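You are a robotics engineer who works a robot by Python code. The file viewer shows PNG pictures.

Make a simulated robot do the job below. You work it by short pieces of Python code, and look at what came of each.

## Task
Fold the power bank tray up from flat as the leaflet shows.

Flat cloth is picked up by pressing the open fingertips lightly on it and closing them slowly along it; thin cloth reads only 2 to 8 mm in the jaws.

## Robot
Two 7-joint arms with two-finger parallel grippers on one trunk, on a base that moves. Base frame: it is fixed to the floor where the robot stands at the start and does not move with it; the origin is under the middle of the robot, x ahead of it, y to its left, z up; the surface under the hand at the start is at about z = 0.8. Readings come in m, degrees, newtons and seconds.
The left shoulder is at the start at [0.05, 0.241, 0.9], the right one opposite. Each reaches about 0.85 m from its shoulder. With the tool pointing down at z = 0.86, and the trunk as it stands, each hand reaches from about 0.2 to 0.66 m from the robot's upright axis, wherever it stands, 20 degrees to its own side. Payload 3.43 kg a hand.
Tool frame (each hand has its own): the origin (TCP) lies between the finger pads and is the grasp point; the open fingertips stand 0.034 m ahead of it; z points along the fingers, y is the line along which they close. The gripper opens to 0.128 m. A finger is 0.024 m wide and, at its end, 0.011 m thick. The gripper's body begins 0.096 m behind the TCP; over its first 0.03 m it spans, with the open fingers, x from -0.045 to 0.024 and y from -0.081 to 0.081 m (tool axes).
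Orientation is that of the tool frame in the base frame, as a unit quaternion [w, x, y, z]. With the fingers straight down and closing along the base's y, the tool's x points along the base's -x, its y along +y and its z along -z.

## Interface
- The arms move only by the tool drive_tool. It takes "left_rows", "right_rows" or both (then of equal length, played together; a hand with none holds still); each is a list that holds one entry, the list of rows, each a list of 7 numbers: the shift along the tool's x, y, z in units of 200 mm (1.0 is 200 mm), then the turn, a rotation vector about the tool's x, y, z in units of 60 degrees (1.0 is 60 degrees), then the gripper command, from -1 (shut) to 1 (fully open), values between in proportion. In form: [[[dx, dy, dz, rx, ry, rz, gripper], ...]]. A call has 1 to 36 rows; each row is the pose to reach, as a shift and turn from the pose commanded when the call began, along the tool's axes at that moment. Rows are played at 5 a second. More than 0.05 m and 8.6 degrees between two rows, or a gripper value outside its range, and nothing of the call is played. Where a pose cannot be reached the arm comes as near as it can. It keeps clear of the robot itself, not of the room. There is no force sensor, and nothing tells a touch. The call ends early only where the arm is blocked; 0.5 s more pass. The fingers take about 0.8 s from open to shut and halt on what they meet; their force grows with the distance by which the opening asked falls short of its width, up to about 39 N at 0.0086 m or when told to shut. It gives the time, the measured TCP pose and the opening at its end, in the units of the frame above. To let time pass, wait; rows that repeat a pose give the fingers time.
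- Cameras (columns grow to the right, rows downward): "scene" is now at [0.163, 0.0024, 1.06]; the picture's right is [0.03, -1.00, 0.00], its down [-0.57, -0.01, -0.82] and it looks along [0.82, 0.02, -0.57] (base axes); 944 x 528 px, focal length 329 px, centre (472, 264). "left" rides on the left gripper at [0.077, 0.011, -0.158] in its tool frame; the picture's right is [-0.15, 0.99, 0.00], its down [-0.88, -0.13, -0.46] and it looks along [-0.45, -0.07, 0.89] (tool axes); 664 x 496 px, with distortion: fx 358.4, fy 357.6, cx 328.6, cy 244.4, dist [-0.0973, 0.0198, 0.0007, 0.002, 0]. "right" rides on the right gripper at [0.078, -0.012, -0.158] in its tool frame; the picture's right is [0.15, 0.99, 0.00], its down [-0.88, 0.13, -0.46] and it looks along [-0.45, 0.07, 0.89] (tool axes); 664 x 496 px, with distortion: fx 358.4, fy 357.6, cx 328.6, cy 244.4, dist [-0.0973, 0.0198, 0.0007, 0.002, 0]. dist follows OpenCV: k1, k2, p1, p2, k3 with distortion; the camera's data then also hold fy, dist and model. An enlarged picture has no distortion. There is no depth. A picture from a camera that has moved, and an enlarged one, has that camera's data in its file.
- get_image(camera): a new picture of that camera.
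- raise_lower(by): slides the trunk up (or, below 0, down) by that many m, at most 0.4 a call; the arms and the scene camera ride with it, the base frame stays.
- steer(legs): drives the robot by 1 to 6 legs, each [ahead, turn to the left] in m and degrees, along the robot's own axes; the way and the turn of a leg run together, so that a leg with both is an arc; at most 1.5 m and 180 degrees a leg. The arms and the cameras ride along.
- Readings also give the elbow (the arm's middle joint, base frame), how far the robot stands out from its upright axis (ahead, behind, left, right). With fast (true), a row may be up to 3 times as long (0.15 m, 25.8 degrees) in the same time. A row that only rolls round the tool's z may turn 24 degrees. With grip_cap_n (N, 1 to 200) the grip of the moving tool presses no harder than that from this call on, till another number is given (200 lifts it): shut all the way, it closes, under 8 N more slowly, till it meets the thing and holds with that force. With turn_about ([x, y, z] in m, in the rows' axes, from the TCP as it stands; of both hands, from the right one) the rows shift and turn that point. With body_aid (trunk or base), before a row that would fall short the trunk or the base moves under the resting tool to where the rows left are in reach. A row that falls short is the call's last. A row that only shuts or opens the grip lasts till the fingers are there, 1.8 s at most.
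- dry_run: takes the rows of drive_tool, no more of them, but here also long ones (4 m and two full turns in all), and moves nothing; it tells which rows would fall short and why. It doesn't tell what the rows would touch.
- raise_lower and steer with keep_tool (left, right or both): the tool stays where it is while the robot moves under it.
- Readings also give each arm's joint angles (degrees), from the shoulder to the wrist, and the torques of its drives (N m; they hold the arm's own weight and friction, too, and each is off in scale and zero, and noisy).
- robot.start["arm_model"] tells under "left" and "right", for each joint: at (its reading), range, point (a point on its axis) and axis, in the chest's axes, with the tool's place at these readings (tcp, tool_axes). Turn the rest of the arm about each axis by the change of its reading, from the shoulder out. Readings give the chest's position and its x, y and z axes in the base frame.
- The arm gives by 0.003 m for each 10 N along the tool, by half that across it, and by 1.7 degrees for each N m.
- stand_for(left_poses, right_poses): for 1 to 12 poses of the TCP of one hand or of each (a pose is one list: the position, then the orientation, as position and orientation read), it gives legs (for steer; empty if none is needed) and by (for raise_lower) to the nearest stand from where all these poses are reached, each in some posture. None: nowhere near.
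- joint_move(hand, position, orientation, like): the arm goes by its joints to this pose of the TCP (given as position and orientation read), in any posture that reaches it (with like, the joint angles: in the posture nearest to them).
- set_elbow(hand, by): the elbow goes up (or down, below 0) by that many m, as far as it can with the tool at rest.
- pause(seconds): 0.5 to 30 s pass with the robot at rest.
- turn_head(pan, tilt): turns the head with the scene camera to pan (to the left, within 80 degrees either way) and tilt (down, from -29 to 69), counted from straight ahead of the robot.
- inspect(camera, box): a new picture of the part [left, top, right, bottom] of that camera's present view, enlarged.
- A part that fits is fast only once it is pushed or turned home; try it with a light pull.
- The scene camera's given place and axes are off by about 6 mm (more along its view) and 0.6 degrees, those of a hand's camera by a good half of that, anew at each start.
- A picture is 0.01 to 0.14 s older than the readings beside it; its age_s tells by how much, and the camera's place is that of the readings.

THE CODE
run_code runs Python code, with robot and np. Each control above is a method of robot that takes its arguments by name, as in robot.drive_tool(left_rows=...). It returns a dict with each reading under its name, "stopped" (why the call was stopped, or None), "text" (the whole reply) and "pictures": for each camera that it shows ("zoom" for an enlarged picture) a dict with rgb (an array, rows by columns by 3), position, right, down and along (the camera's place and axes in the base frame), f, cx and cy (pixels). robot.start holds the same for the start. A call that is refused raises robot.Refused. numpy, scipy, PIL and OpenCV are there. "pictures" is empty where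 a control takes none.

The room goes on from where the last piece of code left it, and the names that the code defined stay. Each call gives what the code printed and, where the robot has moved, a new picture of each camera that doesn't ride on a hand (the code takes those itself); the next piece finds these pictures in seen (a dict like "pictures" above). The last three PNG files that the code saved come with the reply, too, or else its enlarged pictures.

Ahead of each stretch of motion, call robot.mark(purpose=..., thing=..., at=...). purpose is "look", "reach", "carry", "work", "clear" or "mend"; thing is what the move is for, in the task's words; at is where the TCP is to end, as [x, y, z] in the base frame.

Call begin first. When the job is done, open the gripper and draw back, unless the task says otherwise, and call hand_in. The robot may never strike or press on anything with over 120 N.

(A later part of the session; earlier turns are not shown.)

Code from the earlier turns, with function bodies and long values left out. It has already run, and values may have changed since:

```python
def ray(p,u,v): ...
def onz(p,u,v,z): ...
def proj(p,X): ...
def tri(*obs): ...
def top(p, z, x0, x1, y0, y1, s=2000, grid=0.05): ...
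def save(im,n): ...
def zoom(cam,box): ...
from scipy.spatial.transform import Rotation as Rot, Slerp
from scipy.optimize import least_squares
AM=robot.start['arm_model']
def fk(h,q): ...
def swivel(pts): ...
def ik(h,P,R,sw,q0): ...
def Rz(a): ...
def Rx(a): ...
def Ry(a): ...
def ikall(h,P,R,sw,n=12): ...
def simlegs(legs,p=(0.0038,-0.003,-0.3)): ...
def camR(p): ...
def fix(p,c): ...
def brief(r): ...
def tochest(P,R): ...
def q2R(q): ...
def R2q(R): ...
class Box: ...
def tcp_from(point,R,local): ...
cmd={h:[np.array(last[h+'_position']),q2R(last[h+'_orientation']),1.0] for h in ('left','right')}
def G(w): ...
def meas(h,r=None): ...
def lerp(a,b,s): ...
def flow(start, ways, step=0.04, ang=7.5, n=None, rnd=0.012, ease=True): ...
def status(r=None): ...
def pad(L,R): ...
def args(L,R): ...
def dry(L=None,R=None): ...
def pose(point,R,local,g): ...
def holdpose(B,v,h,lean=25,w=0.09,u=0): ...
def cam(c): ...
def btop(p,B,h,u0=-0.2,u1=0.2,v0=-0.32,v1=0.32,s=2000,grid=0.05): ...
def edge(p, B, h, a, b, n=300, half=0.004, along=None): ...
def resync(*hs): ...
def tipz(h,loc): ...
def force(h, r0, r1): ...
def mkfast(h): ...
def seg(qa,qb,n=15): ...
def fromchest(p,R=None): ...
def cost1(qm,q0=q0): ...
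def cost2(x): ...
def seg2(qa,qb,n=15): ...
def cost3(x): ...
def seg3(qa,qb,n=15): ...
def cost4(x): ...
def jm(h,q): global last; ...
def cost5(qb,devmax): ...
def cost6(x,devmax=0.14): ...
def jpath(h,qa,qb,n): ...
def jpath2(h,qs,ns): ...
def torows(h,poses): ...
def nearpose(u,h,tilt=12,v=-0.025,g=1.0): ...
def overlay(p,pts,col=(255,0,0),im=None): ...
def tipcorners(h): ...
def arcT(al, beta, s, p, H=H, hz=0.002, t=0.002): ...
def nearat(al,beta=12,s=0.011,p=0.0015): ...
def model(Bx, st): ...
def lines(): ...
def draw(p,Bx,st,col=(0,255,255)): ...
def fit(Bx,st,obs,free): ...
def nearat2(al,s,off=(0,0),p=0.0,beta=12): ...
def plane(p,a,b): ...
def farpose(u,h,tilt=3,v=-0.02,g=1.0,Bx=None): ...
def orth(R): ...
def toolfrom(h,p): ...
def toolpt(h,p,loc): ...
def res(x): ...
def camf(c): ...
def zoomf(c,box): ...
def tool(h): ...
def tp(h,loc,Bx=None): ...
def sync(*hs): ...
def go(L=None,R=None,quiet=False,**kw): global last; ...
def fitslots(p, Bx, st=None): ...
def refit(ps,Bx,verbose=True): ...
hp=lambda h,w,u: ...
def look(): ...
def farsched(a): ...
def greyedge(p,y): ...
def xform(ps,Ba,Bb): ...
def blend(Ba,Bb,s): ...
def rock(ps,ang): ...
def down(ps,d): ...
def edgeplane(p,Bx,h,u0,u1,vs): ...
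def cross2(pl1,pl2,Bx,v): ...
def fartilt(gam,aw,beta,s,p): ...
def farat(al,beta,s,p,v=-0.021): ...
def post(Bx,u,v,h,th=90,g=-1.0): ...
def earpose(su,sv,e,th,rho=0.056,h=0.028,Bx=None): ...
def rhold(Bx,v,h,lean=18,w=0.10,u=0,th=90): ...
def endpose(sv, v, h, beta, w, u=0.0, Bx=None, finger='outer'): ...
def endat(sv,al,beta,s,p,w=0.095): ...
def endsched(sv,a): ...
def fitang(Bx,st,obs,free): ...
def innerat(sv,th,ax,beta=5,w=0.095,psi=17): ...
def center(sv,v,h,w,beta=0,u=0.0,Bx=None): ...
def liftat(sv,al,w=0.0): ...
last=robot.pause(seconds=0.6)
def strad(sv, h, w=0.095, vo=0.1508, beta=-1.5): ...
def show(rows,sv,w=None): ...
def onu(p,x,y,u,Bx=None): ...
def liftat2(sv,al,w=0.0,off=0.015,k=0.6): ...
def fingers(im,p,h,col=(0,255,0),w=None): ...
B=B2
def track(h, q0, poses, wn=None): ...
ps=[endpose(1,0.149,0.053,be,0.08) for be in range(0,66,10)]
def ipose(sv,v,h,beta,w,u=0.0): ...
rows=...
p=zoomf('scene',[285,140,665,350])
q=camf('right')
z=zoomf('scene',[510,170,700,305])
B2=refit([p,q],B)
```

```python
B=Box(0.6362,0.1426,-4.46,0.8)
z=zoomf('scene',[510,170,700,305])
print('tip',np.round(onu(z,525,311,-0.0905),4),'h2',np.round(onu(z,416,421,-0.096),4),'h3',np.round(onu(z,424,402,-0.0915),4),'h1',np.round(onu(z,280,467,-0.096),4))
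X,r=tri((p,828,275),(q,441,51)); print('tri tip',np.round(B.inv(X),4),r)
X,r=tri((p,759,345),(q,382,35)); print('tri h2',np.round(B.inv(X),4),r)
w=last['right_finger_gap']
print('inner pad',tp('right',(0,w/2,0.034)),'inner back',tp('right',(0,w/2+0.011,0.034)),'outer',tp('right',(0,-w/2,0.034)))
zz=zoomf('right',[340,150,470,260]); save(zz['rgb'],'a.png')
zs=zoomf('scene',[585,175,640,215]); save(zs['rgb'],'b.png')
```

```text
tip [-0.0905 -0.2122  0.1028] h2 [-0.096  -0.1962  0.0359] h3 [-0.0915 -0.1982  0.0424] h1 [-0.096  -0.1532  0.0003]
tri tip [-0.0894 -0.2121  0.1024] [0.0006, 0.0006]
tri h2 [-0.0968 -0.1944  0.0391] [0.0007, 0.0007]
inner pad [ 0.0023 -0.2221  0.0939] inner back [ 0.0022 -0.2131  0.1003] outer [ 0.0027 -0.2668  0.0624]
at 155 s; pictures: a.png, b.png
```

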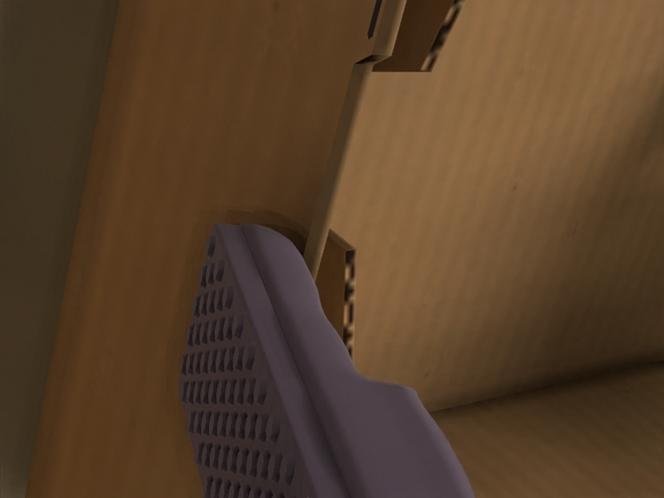

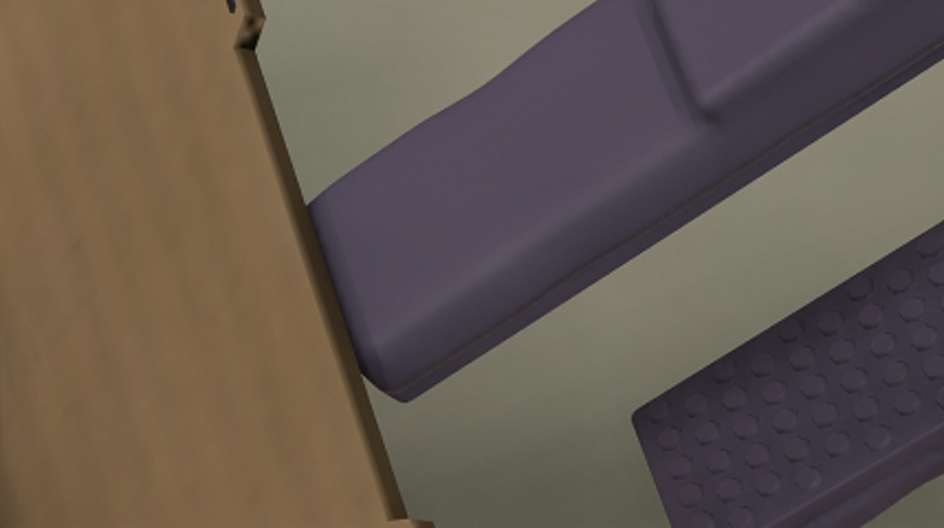

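```python
sync('right')
rows=[ipose(-1,v,h,35,0.055) for v,h in ((0.222,0.085),(0.216,0.081),(0.203,0.083),(0.186,0.087),(0.168,0.088),(0.150,0.086),(0.135,0.082),(0.126,0.080))]
show(rows,-1)
robot.mark(purpose='work',thing='right inner wall of the tray',at=[float(x) for x in center(-1,0.143,0.025,0)[0]])
go(R=rows)
p=zoomf('scene',[285,140,665,350]); save(p['rgb'],'a.png')
q=camf('right'); save(q['rgb'],'b.png')
z=zoomf('scene',[480,180,660,305]); save(fingers(z['rgb'].copy(),z,'right'),'c.png')
w=last['right_finger_gap']
print('inner pad',tp('right',(0,w/2,0.034)),'inner back',tp('right',(0,w/2+0.011,0.034)),'outer',tp('right',(0,-w/2,0.034)))
```

```text
outer [ 0.     -0.2671  0.0535] inner [ 0.    -0.222  0.085] beta 35.0 w 0.055
outer [ 0.     -0.2611  0.0495] inner [ 0.    -0.216  0.081] beta 35.0 w 0.055
outer [-0.     -0.2481  0.0515] inner [ 0.    -0.203  0.083] beta 35.0 w 0.055
outer [-0.     -0.2311  0.0555] inner [-0.    -0.186  0.087] beta 35.0 w 0.055
outer [ 0.     -0.2131  0.0565] inner [ 0.    -0.168  0.088] beta 35.0 w 0.055
outer [-0.     -0.1951  0.0545] inner [-0.    -0.15   0.086] beta 35.0 w 0.055
outer [ 0.     -0.1801  0.0505] inner [ 0.    -0.135  0.082] beta 35.0 w 0.055
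outer [ 0.     -0.1711  0.0485] inner [ 0.    -0.126  0.08 ] beta 35.0 w 0.055
t 157.3
  left err mm [ 1.4 -1.5  5.7] deg [-1.42  0.01 -0.09] gap 0.0954 q [99, 21, -116, 94, -83, 67, -113] tq [9.76, 0.6, 2.35, -0.96, -0.62, -0.45, 0.09]
  right err mm [-0.5 -0.9  1.6] deg [ 0.28 -0.01 -0.21] gap 0.0546 q [63, 63, -68, 106, 105, -68, 38] tq [9.79, 2.01, 7.51, 1.35, 0.24, 0.34, 0.04]
inner pad [-0.0003 -0.127   0.0817] inner back [-0.0002 -0.1181  0.088 ] outer [-0.0004 -0.1716  0.0501]
at 157 s; pictures: scene, a.png, b.png, c.png
```

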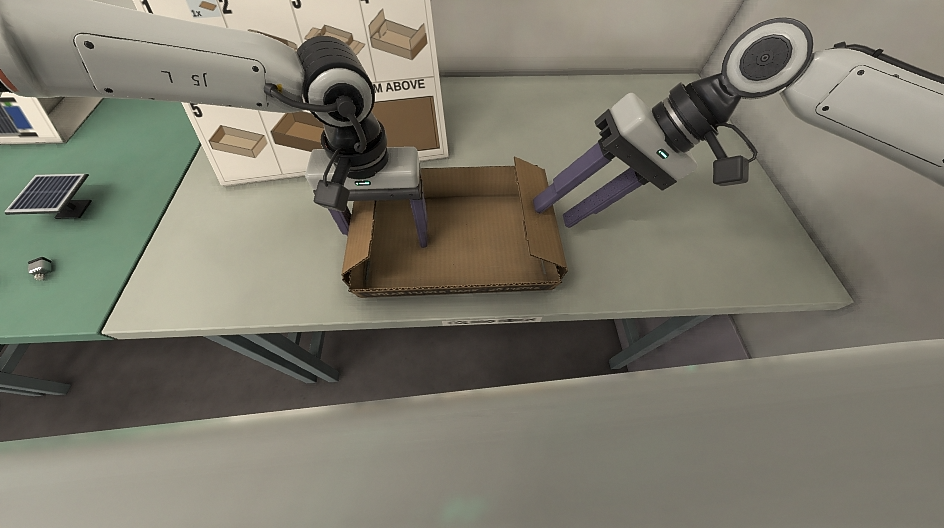

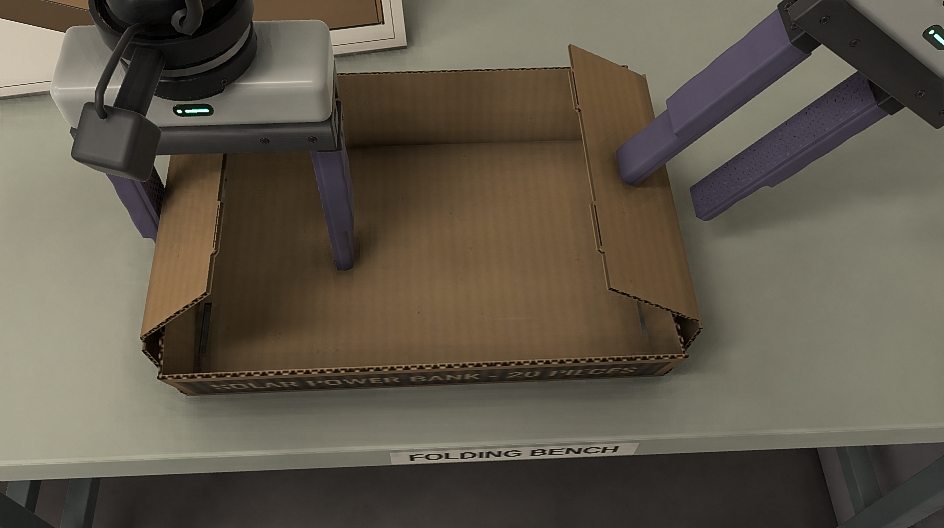

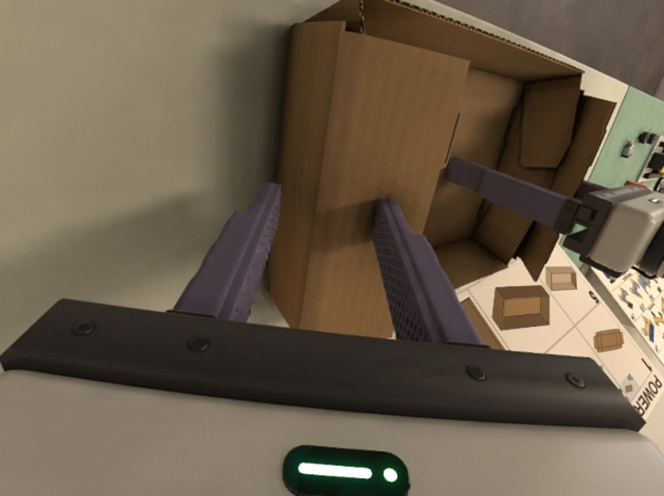

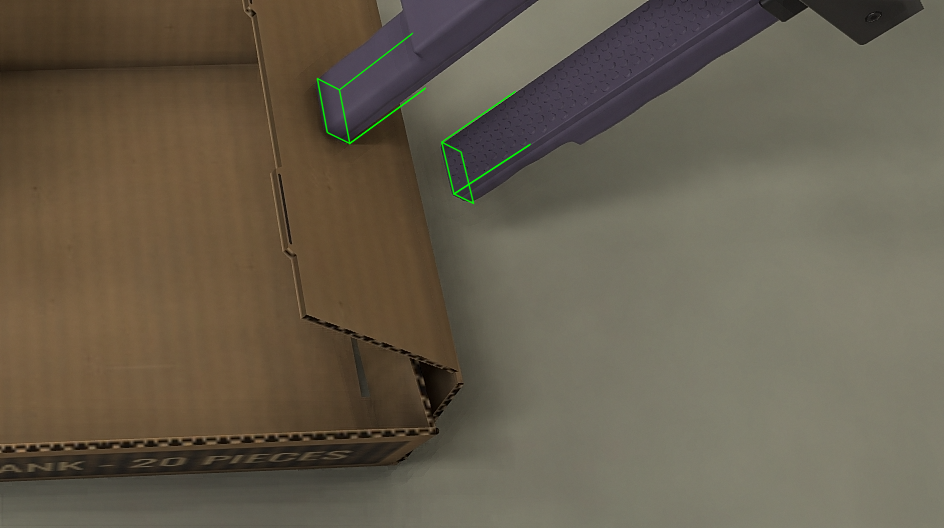

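```python
print('tip',np.round(onu(z,303,317,-0.0905),4),'h2',np.round(onu(z,462,383,-0.096),4),'h3',np.round(onu(z,452,371,-0.0915),4))
X,r=tri((p,609,288),(q,469,61)); print('tri tip',np.round(B.inv(X),4),r)
X,r=tri((p,701,328),(q,343,22)); print('tri h2',np.round(B.inv(X),4),r)
zs=zoomf('scene',[545,258,580,288]); save(zs['rgb'],'b.png')
```

```text
tip [-0.0905 -0.0974  0.0965] h2 [-0.096  -0.1556  0.0595] h3 [-0.0915 -0.153   0.0598]
tri tip [-0.0895 -0.098   0.0955] [0.0002, 0.0002]
tri h2 [-0.0967 -0.1543  0.0609] [0.0002, 0.0002]
at 157 s; pictures: b.png
```

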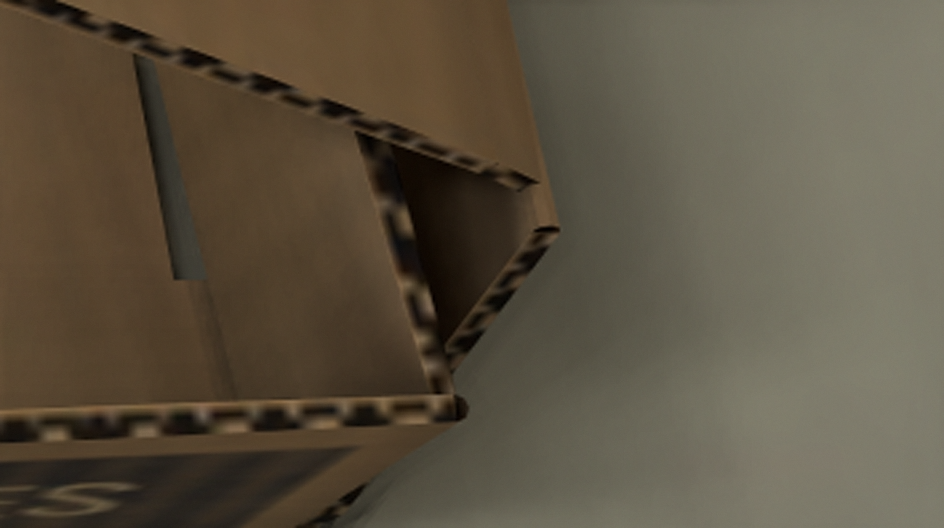

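```python
rows=[endpose(-1,*a) for a in ((0.161,0.0485,35,0.055),(0.152,0.048,33,0.055),(0.149,0.0475,28,0.055),(0.1485,0.0465,22,0.052),(0.1485,0.0455,16,0.049),(0.1485,0.0445,10,0.049),(0.1485,0.0435,5,0.046),(0.1485,0.0425,2,0.046))]
show(rows,-1)
go(R=rows)
p=zoomf('scene',[285,140,665,350]); save(p['rgb'],'a.png')
q=camf('right'); save(q['rgb'],'b.png')
z=zoomf('scene',[480,180,660,305]); save(fingers(z['rgb'].copy(),z,'right'),'c.png')
w=last['right_finger_gap']
print('inner pad',tp('right',(0,w/2,0.034)),'outer',tp('right',(0,-w/2,0.034)))
```

```text
outer [ 0.     -0.161   0.0485] inner [ 0.     -0.1159  0.08  ] beta 35.0 w 0.055
outer [-0.    -0.152  0.048] inner [-0.     -0.1059  0.078 ] beta 33.0 w 0.055
outer [-0.     -0.149   0.0475] inner [ 0.     -0.1004  0.0733] beta 28.0 w 0.055
outer [-0.     -0.1485  0.0465] inner [-0.     -0.1003  0.066 ] beta 22.0 w 0.052
outer [-0.     -0.1485  0.0455] inner [-0.     -0.1014  0.059 ] beta 16.0 w 0.049
outer [-0.     -0.1485  0.0445] inner [-0.     -0.1002  0.053 ] beta 10.0 w 0.049
outer [-0.     -0.1485  0.0435] inner [-0.     -0.1027  0.0475] beta 5.0 w 0.046
outer [-0.     -0.1485  0.0425] inner [-0.     -0.1025  0.0441] beta 2.0 w 0.046
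t 159.2
  left err mm [ 1.4 -1.6  5.7] deg [-1.4  -0.01 -0.04] gap 0.0955 q [99, 21, -116, 94, -83, 67, -113] tq [9.86, -0.21, 1.96, -1.32, -0.63, -0.08, 0.07]
  right err mm [-1.1 -0.9  2.6] deg [ 0.35 -0.32 -0.38] gap 0.0455 q [77, 40, -80, 106, 82, -92, 68] tq [11.26, 0.24, 5.3, 0.72, 0.19, -0.13, 0.09]
inner pad [-0.0007 -0.1035  0.0469] outer [-0.001  -0.1489  0.045 ]
at 160 s; pictures: scene, a.png, b.png, c.png
```

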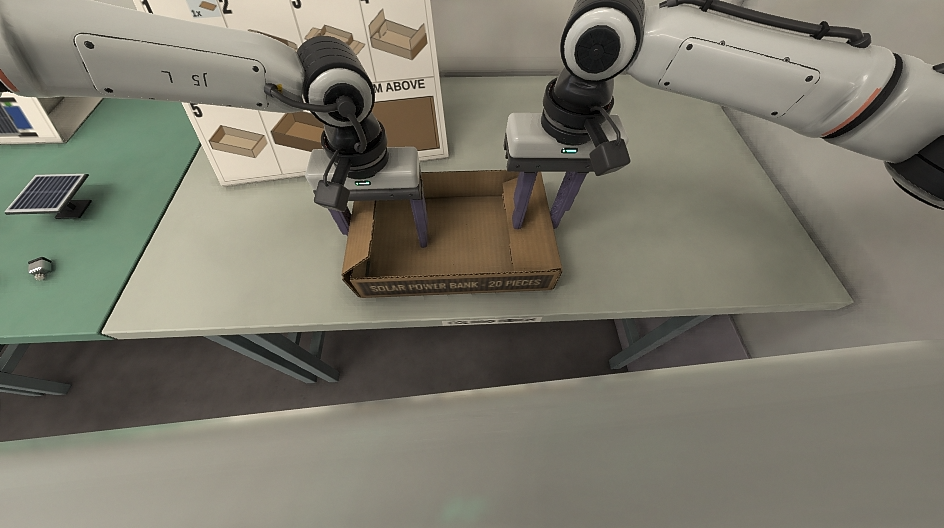

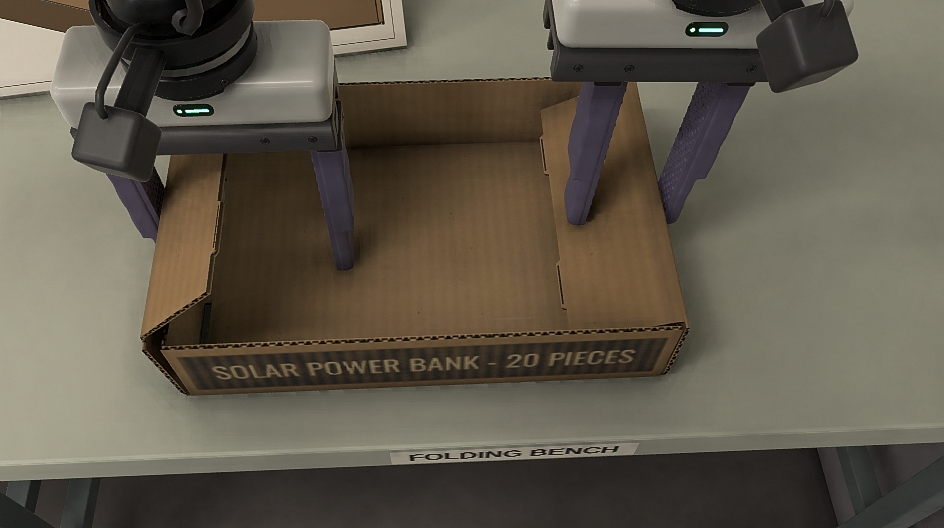

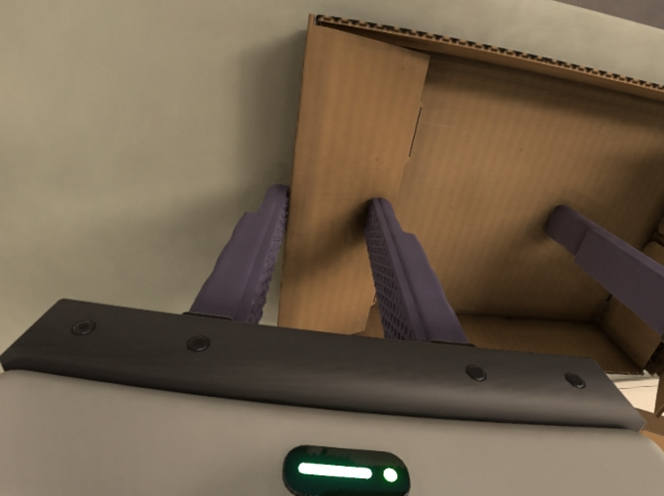

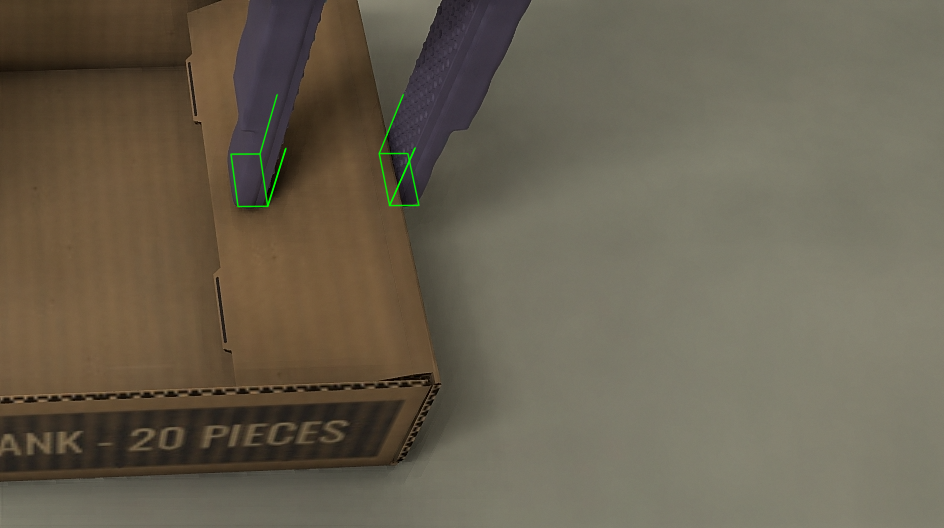

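```python
st=[(0.0375,0.042,1),(0.032,0.036,0),(0.028,0.029,0),(0.025,0.023,0),(0.0235,0.019,0),(0.0235,0.019,0)]
rows=[]
for i,(h,w,be) in enumerate(st):
    r=list(endpose(-1,0.1485,h,be,w)); r[2]=G(st[min(i+1,len(st)-1)][1]); rows.append(r)
go(R=rows)
p=zoomf('scene',[285,140,665,350]); save(p['rgb'],'a.png')
q=camf('right'); save(q['rgb'],'b.png')
z=zoomf('scene',[490,170,590,300]); save(z['rgb'],'c.png')
w=last['right_finger_gap']
print('inner pad',tp('right',(0,w/2,0.034)),'outer',tp('right',(0,-w/2,0.034)))
```

```text
t 160.8
  left err mm [ 1.5 -1.8  8.5] deg [-1.26 -0.12  0.07] gap 0.0954 q [99, 21, -116, 94, -83, 67, -113] tq [9.11, -0.06, 2.41, -0.3, -0.12, -0.36, 0.07]
  right err mm [-1.2  1.4  8.2] deg [ 0.22 -0.15  0.  ] gap 0.0209 q [76, 40, -82, 105, 80, -92, 67] tq [7.26, 0.67, 2.23, 0.47, -0.08, 0.33, -0.04]
inner pad [-0.0012 -0.1271  0.0318] outer [-0.0012 -0.148   0.0317]
at 161 s; pictures: scene, a.png, b.png, c.png
```

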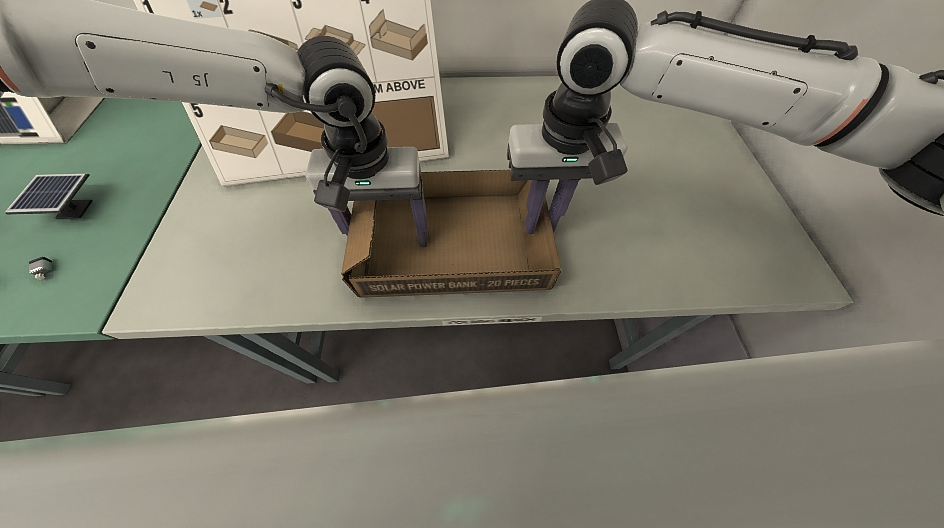

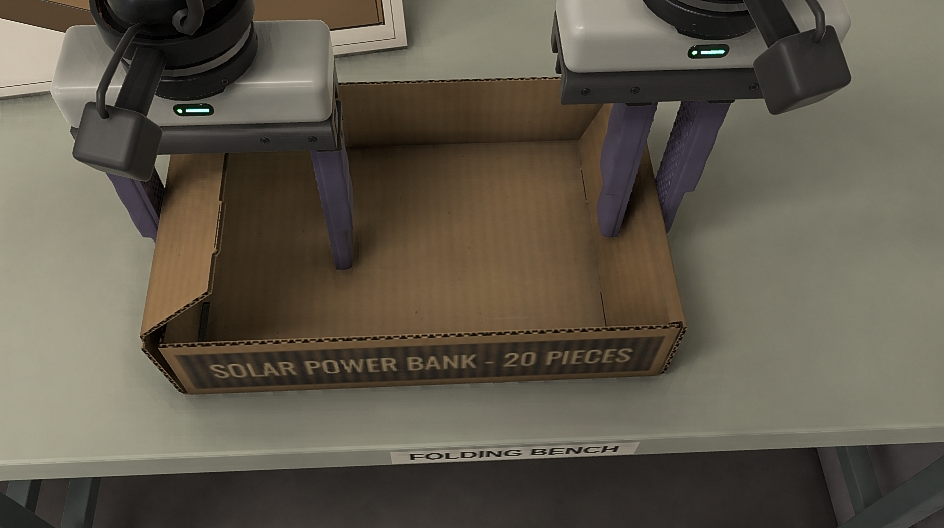

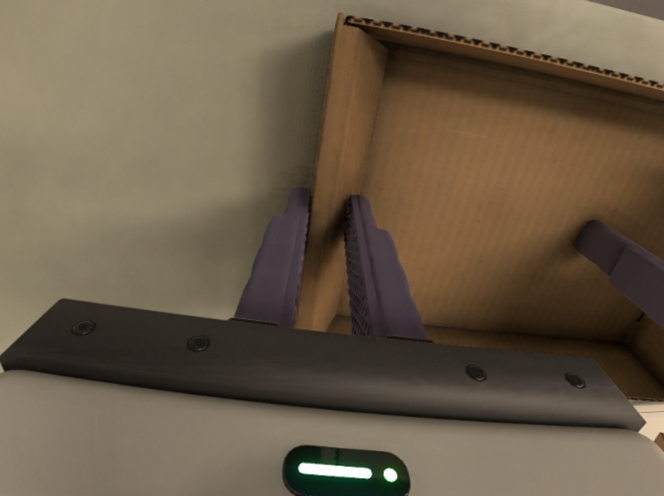

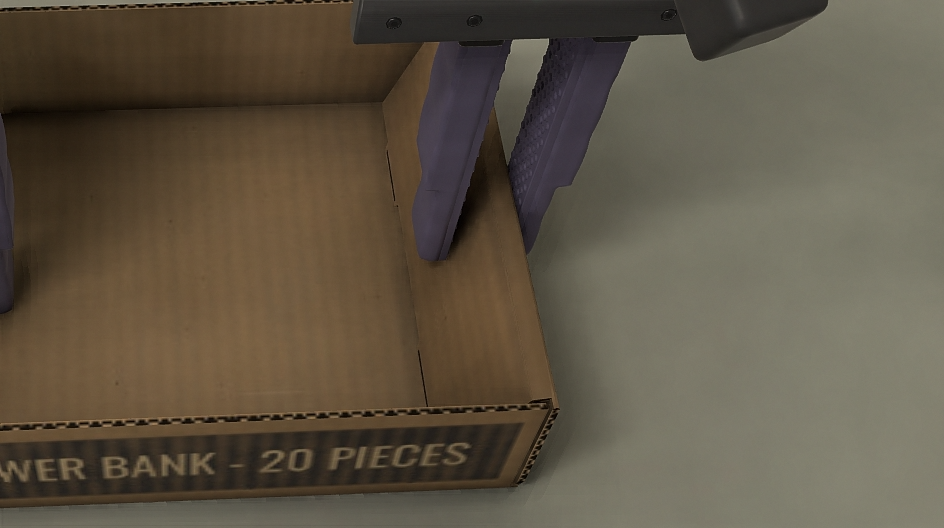

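```python
z1=zoomf('scene',[505,190,560,230]); save(z1['rgb'],'a.png')
z2=zoomf('scene',[515,245,575,295]); save(z2['rgb'],'b.png')
z3=zoomf('right',[300,0,460,160]); save(z3['rgb'],'c.png')
```

```text
at 161 s; pictures: a.png, b.png, c.png
```

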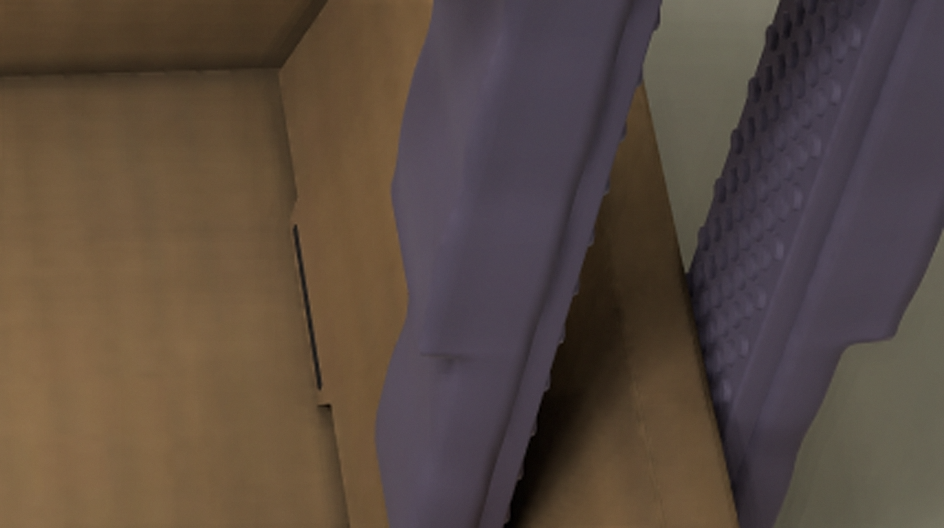

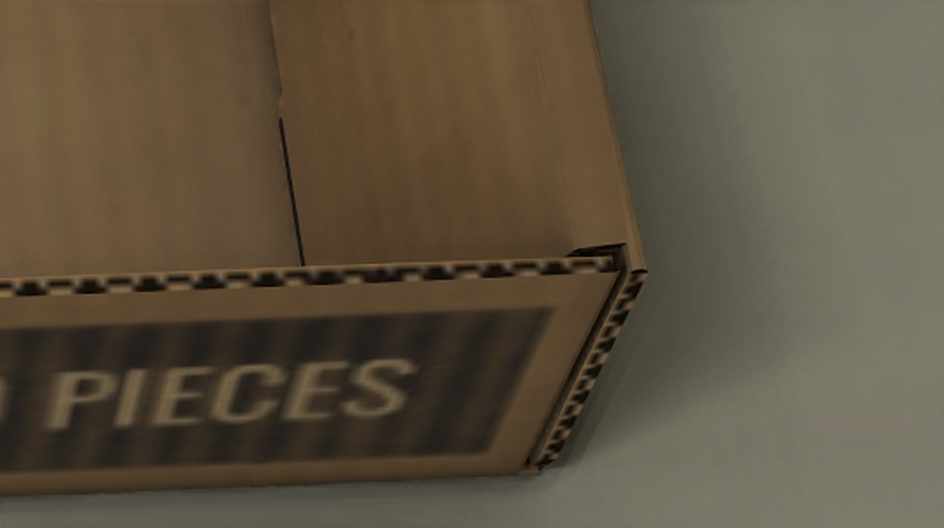

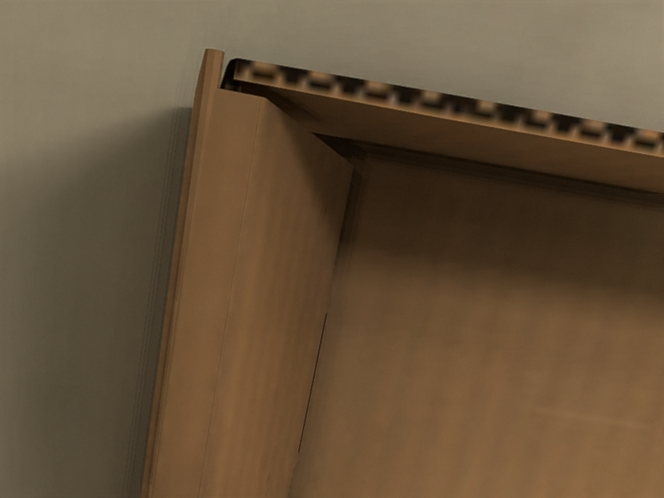

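```python
print('far bottom corner',np.round(onu(z1,278,68,0.0905),4))
print('far tab start',np.round(onu(z1,333,405,0.033),4),np.round(onu(z1,318,404,0.034),4),'end',np.round(onu(z1,297,198,0.069),4))
X,r=tri((z2,281,119),(z3,300,452)); print(np.round(B.inv(X),4),r)
X,r=tri((z2,572,252),(z3,264,98)); print('h3 near',np.round(B.inv(X),4),r)
X,r=tri((z2,625,244),(z3,222,88)); print('h2 near',np.round(B.inv(X),4),r)
X,r=tri((z2,647,271),(z3,205,50)); print('outer top',np.round(B.inv(X),4),r)
for h in (0.003,0.006,0.009): print(h,np.round(B.inv(onz(z2,281,119,0.8+h)),4),np.round(B.inv(onz(z3,326,314,0.8+h)),4),np.round(B.inv(onz(z3,354,166,0.8+h)),4))
zl=zoomf('left',[0,260,120,380]); save(zl['rgb'],'a.png'); save(camf('left')['rgb'],'b.png')
```

```text
far bottom corner [ 0.0905 -0.1153  0.0073]
far tab start [ 0.033  -0.1155  0.007 ] [ 0.034  -0.1138  0.006 ] end [ 0.069  -0.1155  0.0056]
[-0.0365 -0.1157  0.0025] [0.0004, 0.0004]
h3 near [-0.0928 -0.1384  0.0593] [0.0008, 0.0008]
h2 near [-0.0931 -0.1445  0.0617] [0.0005, 0.0005]
outer top [-0.0969 -0.1472  0.0609] [0.0008, 0.0008]
0.003 [-0.0364 -0.1153  0.003 ] [-0.0642 -0.1164  0.003 ] [-0.0902 -0.1167  0.003 ]
0.006 [-0.0382 -0.1146  0.006 ] [-0.0644 -0.1168  0.006 ] [-0.09   -0.1171  0.006 ]
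0.009 [-0.04   -0.1139  0.009 ] [-0.0646 -0.1173  0.009 ] [-0.0899 -0.1176  0.009 ]
at 161 s; pictures: a.png, b.png
```

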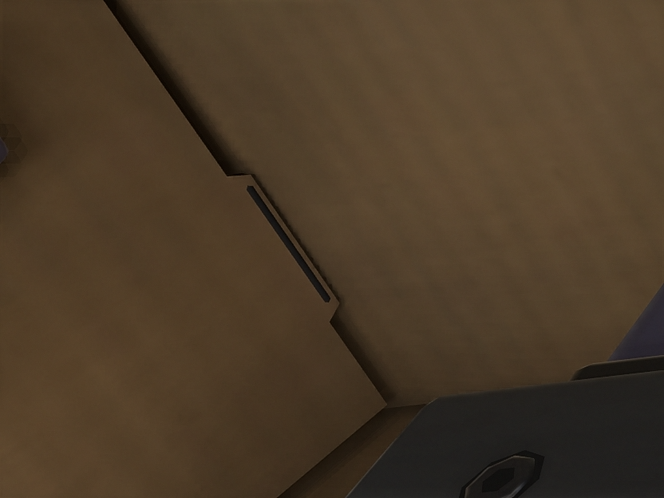

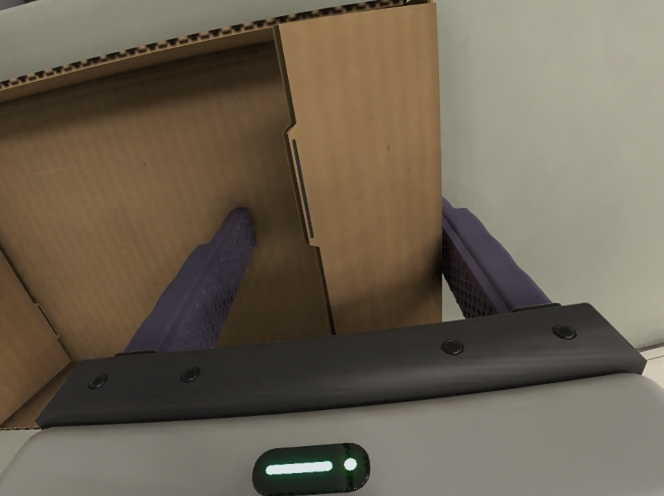

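```python
rows=[center(-1,0.139,0.0285,0.019),center(-1,0.1395,0.0305,0.014),center(-1,0.1405,0.0315,0.008),center(-1,0.142,0.0315,0.0),center(-1,0.1425,0.0315,0.0),center(-1,0.1425,0.0315,0.0)]
go(R=rows)
print([l for l in last['text'].split('\n') if not any(l.startswith(k) for k in ('left','right','t:','trunk','robot','stands','chest','head'))])
p=zoomf('scene',[285,140,665,350]); save(p['rgb'],'a.png')
zl=zoomf('left',[0,260,120,380]); save(zl['rgb'],'b.png')
z3=zoomf('right',[280,0,440,160]); save(z3['rgb'],'c.png')
w=last['right_finger_gap']
print('inner pad',tp('right',(0,w/2,0.034)),'outer',tp('right',(0,-w/2,0.034)))
```

```text
t 162.3
  left err mm [ 1.5 -2.6  7.8] deg [-1.27 -0.03 -0.18] gap 0.0954 q [99, 21, -116, 94, -83, 67, -113] tq [9.03, 0.0, 2.32, -1.53, -0.46, -0.35, 0.07]
  right err mm [-2.1  2.8  1.4] deg [ 1.34 -0.03 -0.31] gap 0.0172 q [76, 41, -81, 106, 80, -92, 67] tq [12.6, 1.98, 6.42, 0.27, -0.31, -1.16, -0.14]
[]
inner pad [-0.0023 -0.1304  0.0331] outer [-0.0024 -0.1476  0.0327]
at 162 s; pictures: scene, a.png, b.png, c.png
```

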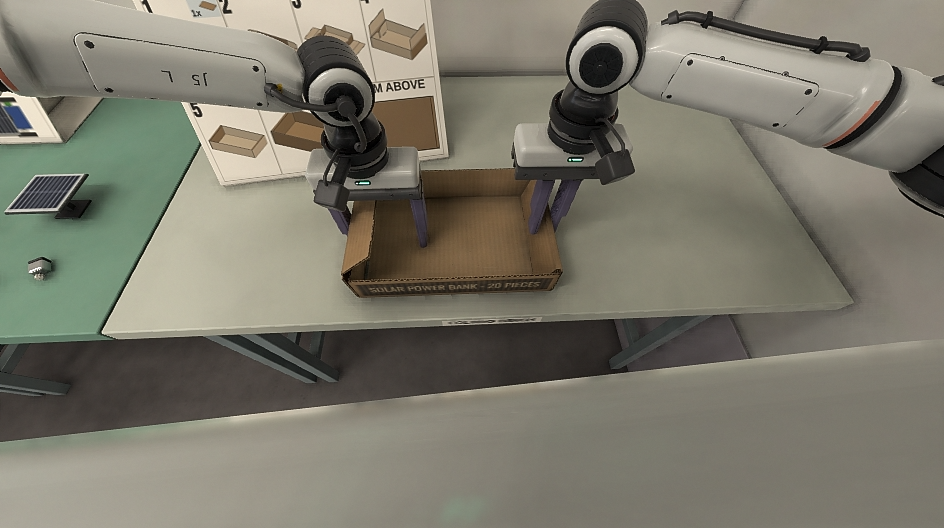

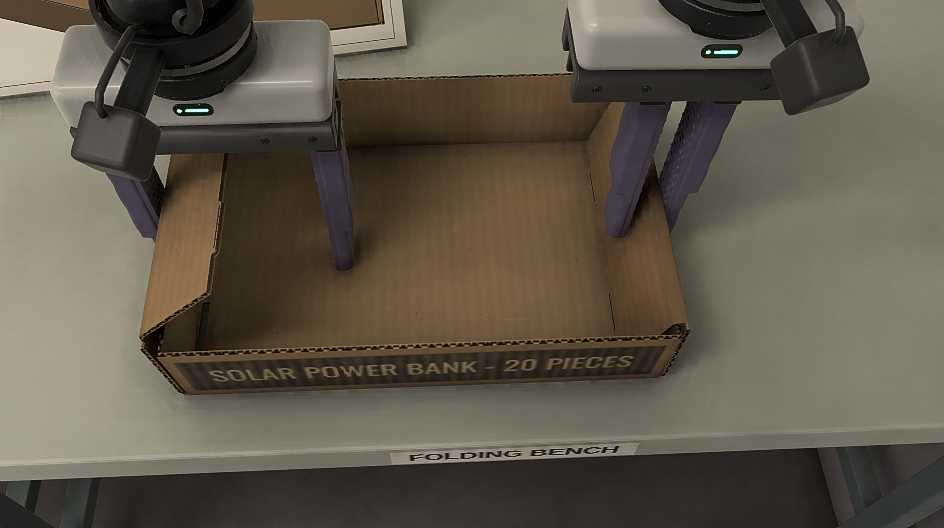

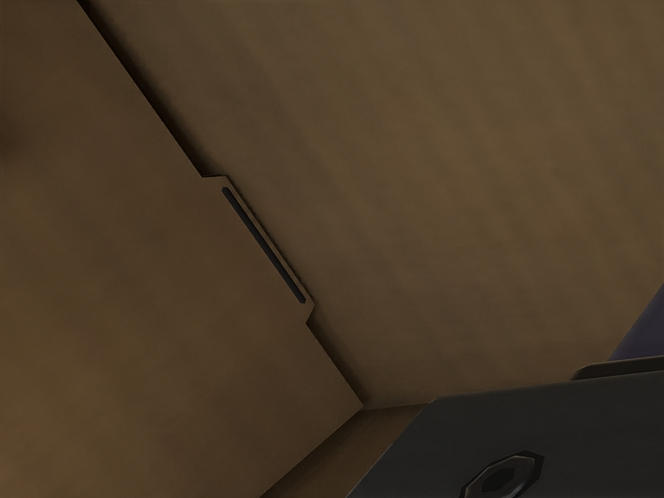

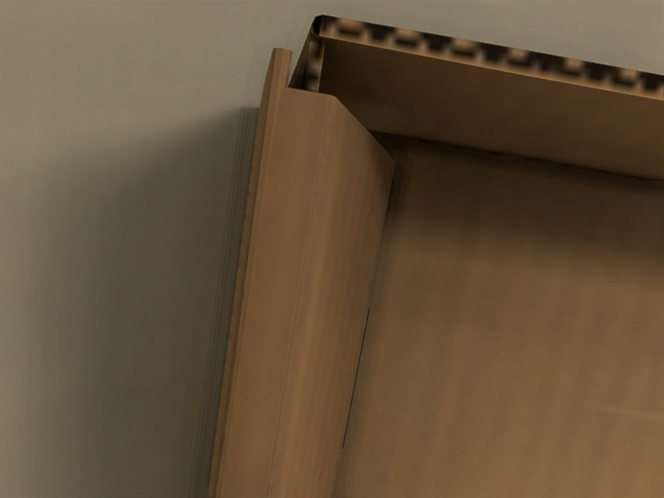

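```python
def gs(r,w): r=list(r); r[2]=G(w); return r
rows=[gs(center(-1,0.139,0.0315,0),0.028),gs(center(-1,0.1365,0.030,0),0.036),gs(endpose(-1,0.1485,0.023,0,0.032),0.036),endpose(-1,0.1485,0.014,0,0.036),endpose(-1,0.1485,0.008,0,0.036),endpose(-1,0.1485,0.0065,0,0.036)]
go(R=rows)
p=zoomf('scene',[285,140,665,350]); save(p['rgb'],'a.png')
zl=zoomf('left',[0,200,200,380]); save(zl['rgb'],'b.png')
z3=zoomf('scene',[490,190,590,260]); save(fingers(z3['rgb'].copy(),z3,'right'),'c.png')
w=last['right_finger_gap']
print('inner pad',tp('right',(0,w/2,0.034)),'outer',tp('right',(0,-w/2,0.034)))
```

```text
t 164.5
  left err mm [ 1.5 -2.6  7.8] deg [-1.3  -0.03 -0.14] gap 0.0954 q [99, 21, -116, 94, -83, 67, -113] tq [9.21, 0.38, 2.15, -1.09, -0.46, -0.45, 0.06]
  right err mm [-2.6  0.2  3. ] deg [ 0.48  0.04 -0.24] gap 0.0358 q [74, 39, -84, 104, 78, -89, 68] tq [14.07, 0.67, 7.34, 0.54, -0.2, -0.5, 0.05]
inner pad [-0.0026 -0.1123  0.0097] outer [-0.0028 -0.1481  0.0094]
at 165 s; pictures: scene, a.png, b.png, c.png
```

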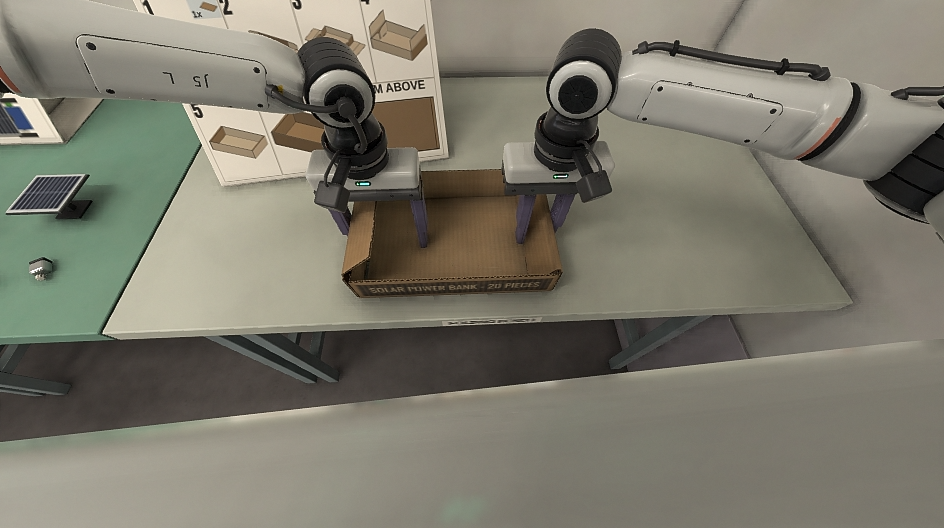

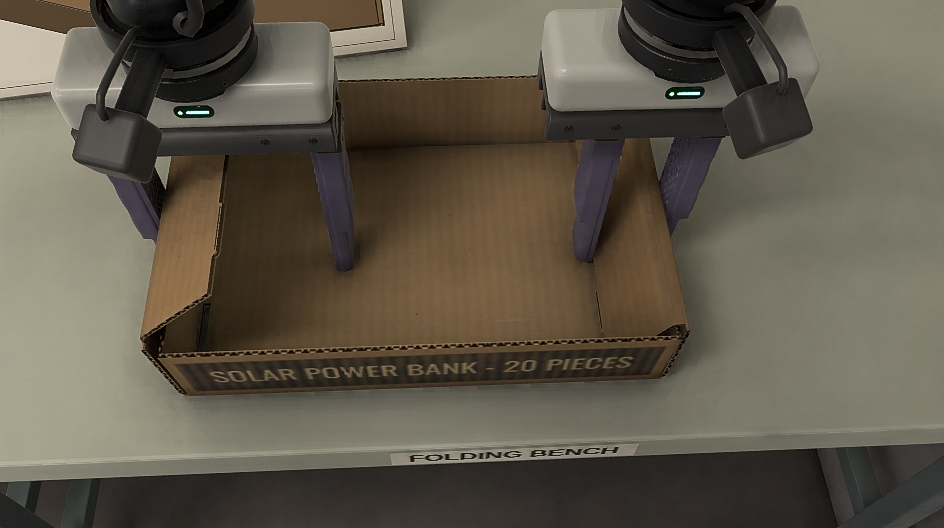

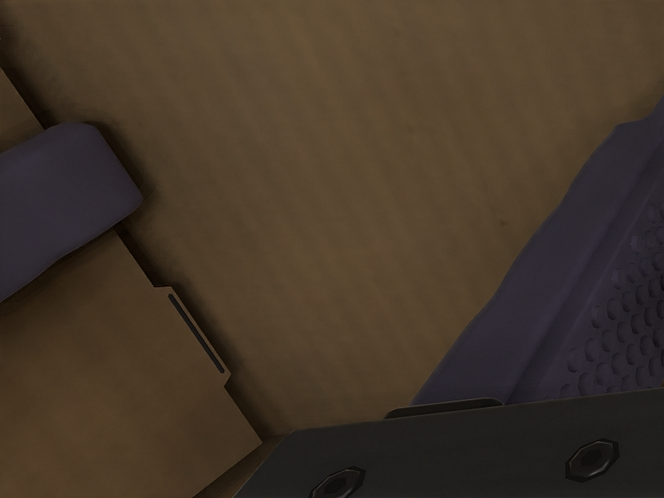

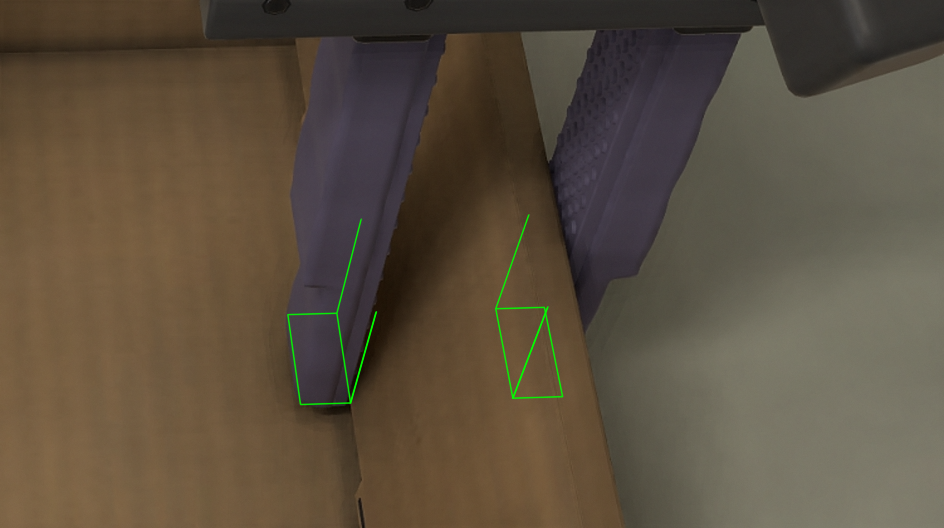

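```python
rows=[gs(endpose(-1,0.148,0.0058,0,0.035),0.028),gs(endpose(-1,0.148,0.0058,0,0.030),0.022),gs(endpose(-1,0.148,0.0058,0,0.025),0.019),gs(endpose(-1,0.148,0.0058,0,0.022),0.019)]
ok=go(R=rows)
if ok and last['right_finger_gap']<0.0245:
    rows=[gs(endpose(-1,0.148,0.0062,0,0.020),0.010),gs(endpose(-1,0.148,0.0065,0,0.015),0.004),gs(endpose(-1,0.148,0.0065,0,0.011),0.0),gs(endpose(-1,0.148,0.0065,0,0.0095),0.0),gs(endpose(-1,0.148,0.0065,0,0.0095),0.0)]
    go(R=rows)
print([l for l in last['text'].split('\n') if not any(l.startswith(k) for k in ('left','right','t:','trunk','robot','stands','chest','head'))])
p=zoomf('scene',[285,140,665,350]); save(p['rgb'],'a.png')
zl=zoomf('left',[0,200,200,380]); save(zl['rgb'],'b.png')
z3=zoomf('right',[260,0,440,180]); save(z3['rgb'],'c.png')
w=last['right_finger_gap']
print('inner pad',tp('right',(0,w/2,0.034)),'outer',tp('right',(0,-w/2,0.034)))
```

```text
t 166.7
  left err mm [ 1.5 -2.6  7.9] deg [-1.22 -0.05 -0.12] gap 0.0956 q [99, 21, -116, 94, -83, 67, -113] tq [9.26, 0.09, 2.2, -0.98, -0.4, -0.47, 0.1]
  right err mm [-1.  -0.3  1. ] deg [ 0.76 -0.15 -0.38] gap 0.0219 q [74, 40, -83, 104, 78, -89, 67] tq [12.19, 0.39, 5.46, 0.91, -0.01, -0.59, -0.15]
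t 167.9
  left err mm [ 1.5 -2.5  7.8] deg [-1.29 -0.06 -0.09] gap 0.0955 q [99, 21, -116, 94, -83, 67, -113] tq [9.27, 0.28, 2.22, -0.99, -0.39, -0.4, 0.02]
  right err mm [-2.4  0.6  2.6] deg [ 0.17  0.08 -0.18] gap 0.0087 q [74, 40, -83, 104, 78, -89, 66] tq [11.79, 0.56, 6.25, 0.26, -0.12, -0.12, 0.16]
[]
inner pad [-0.0025 -0.1383  0.0091] outer [-0.0025 -0.147   0.0091]
at 168 s; pictures: scene, a.png, b.png, c.png
```

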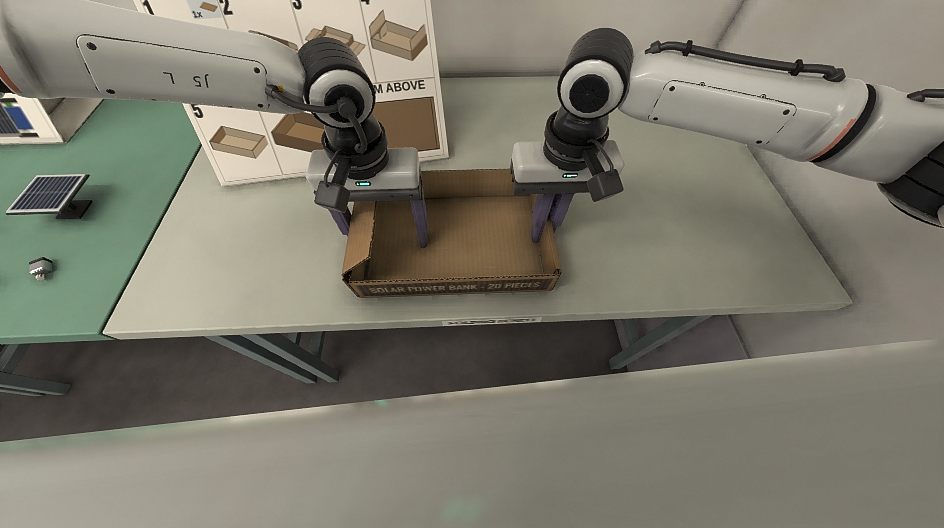

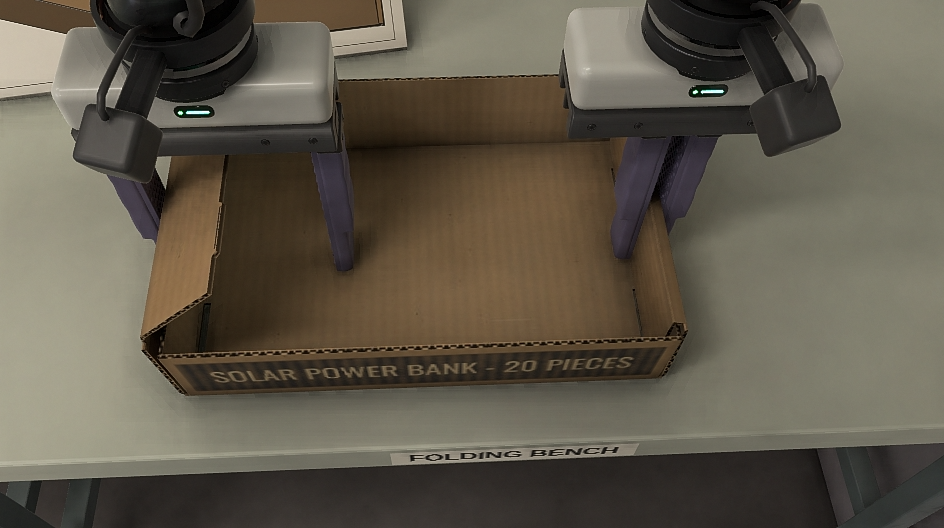

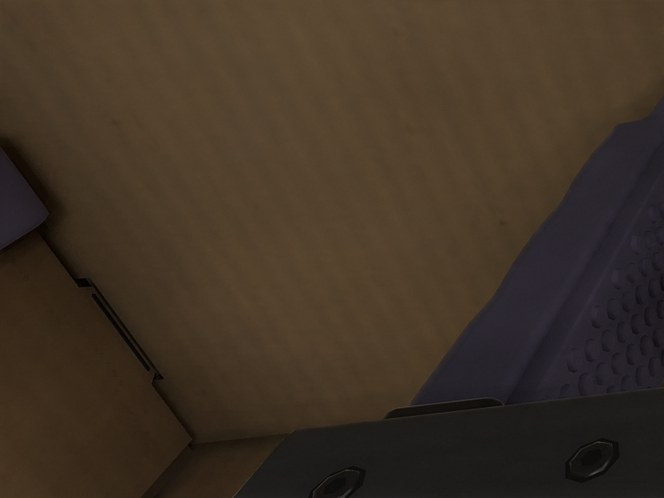

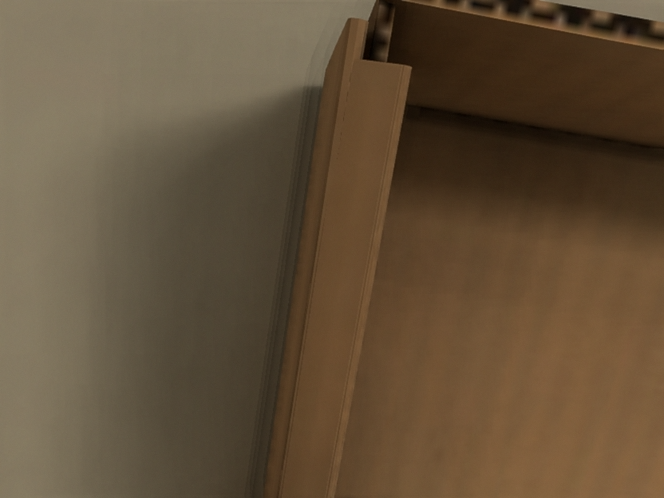

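```python
zl=zoomf('left',[0,285,90,365]); save(np.clip(zl['rgb'].astype(float)*2.2,0,255).astype(np.uint8),'a.png')
z2=zoomf('scene',[525,248,575,290]); save(np.clip(z2['rgb'].astype(float)*1.6,0,255).astype(np.uint8),'b.png')
z1=zoomf('scene',[515,192,555,225]); save(np.clip(z1['rgb'].astype(float)*1.6,0,255).astype(np.uint8),'c.png')
```

```text
at 168 s; pictures: a.png, b.png, c.png
```

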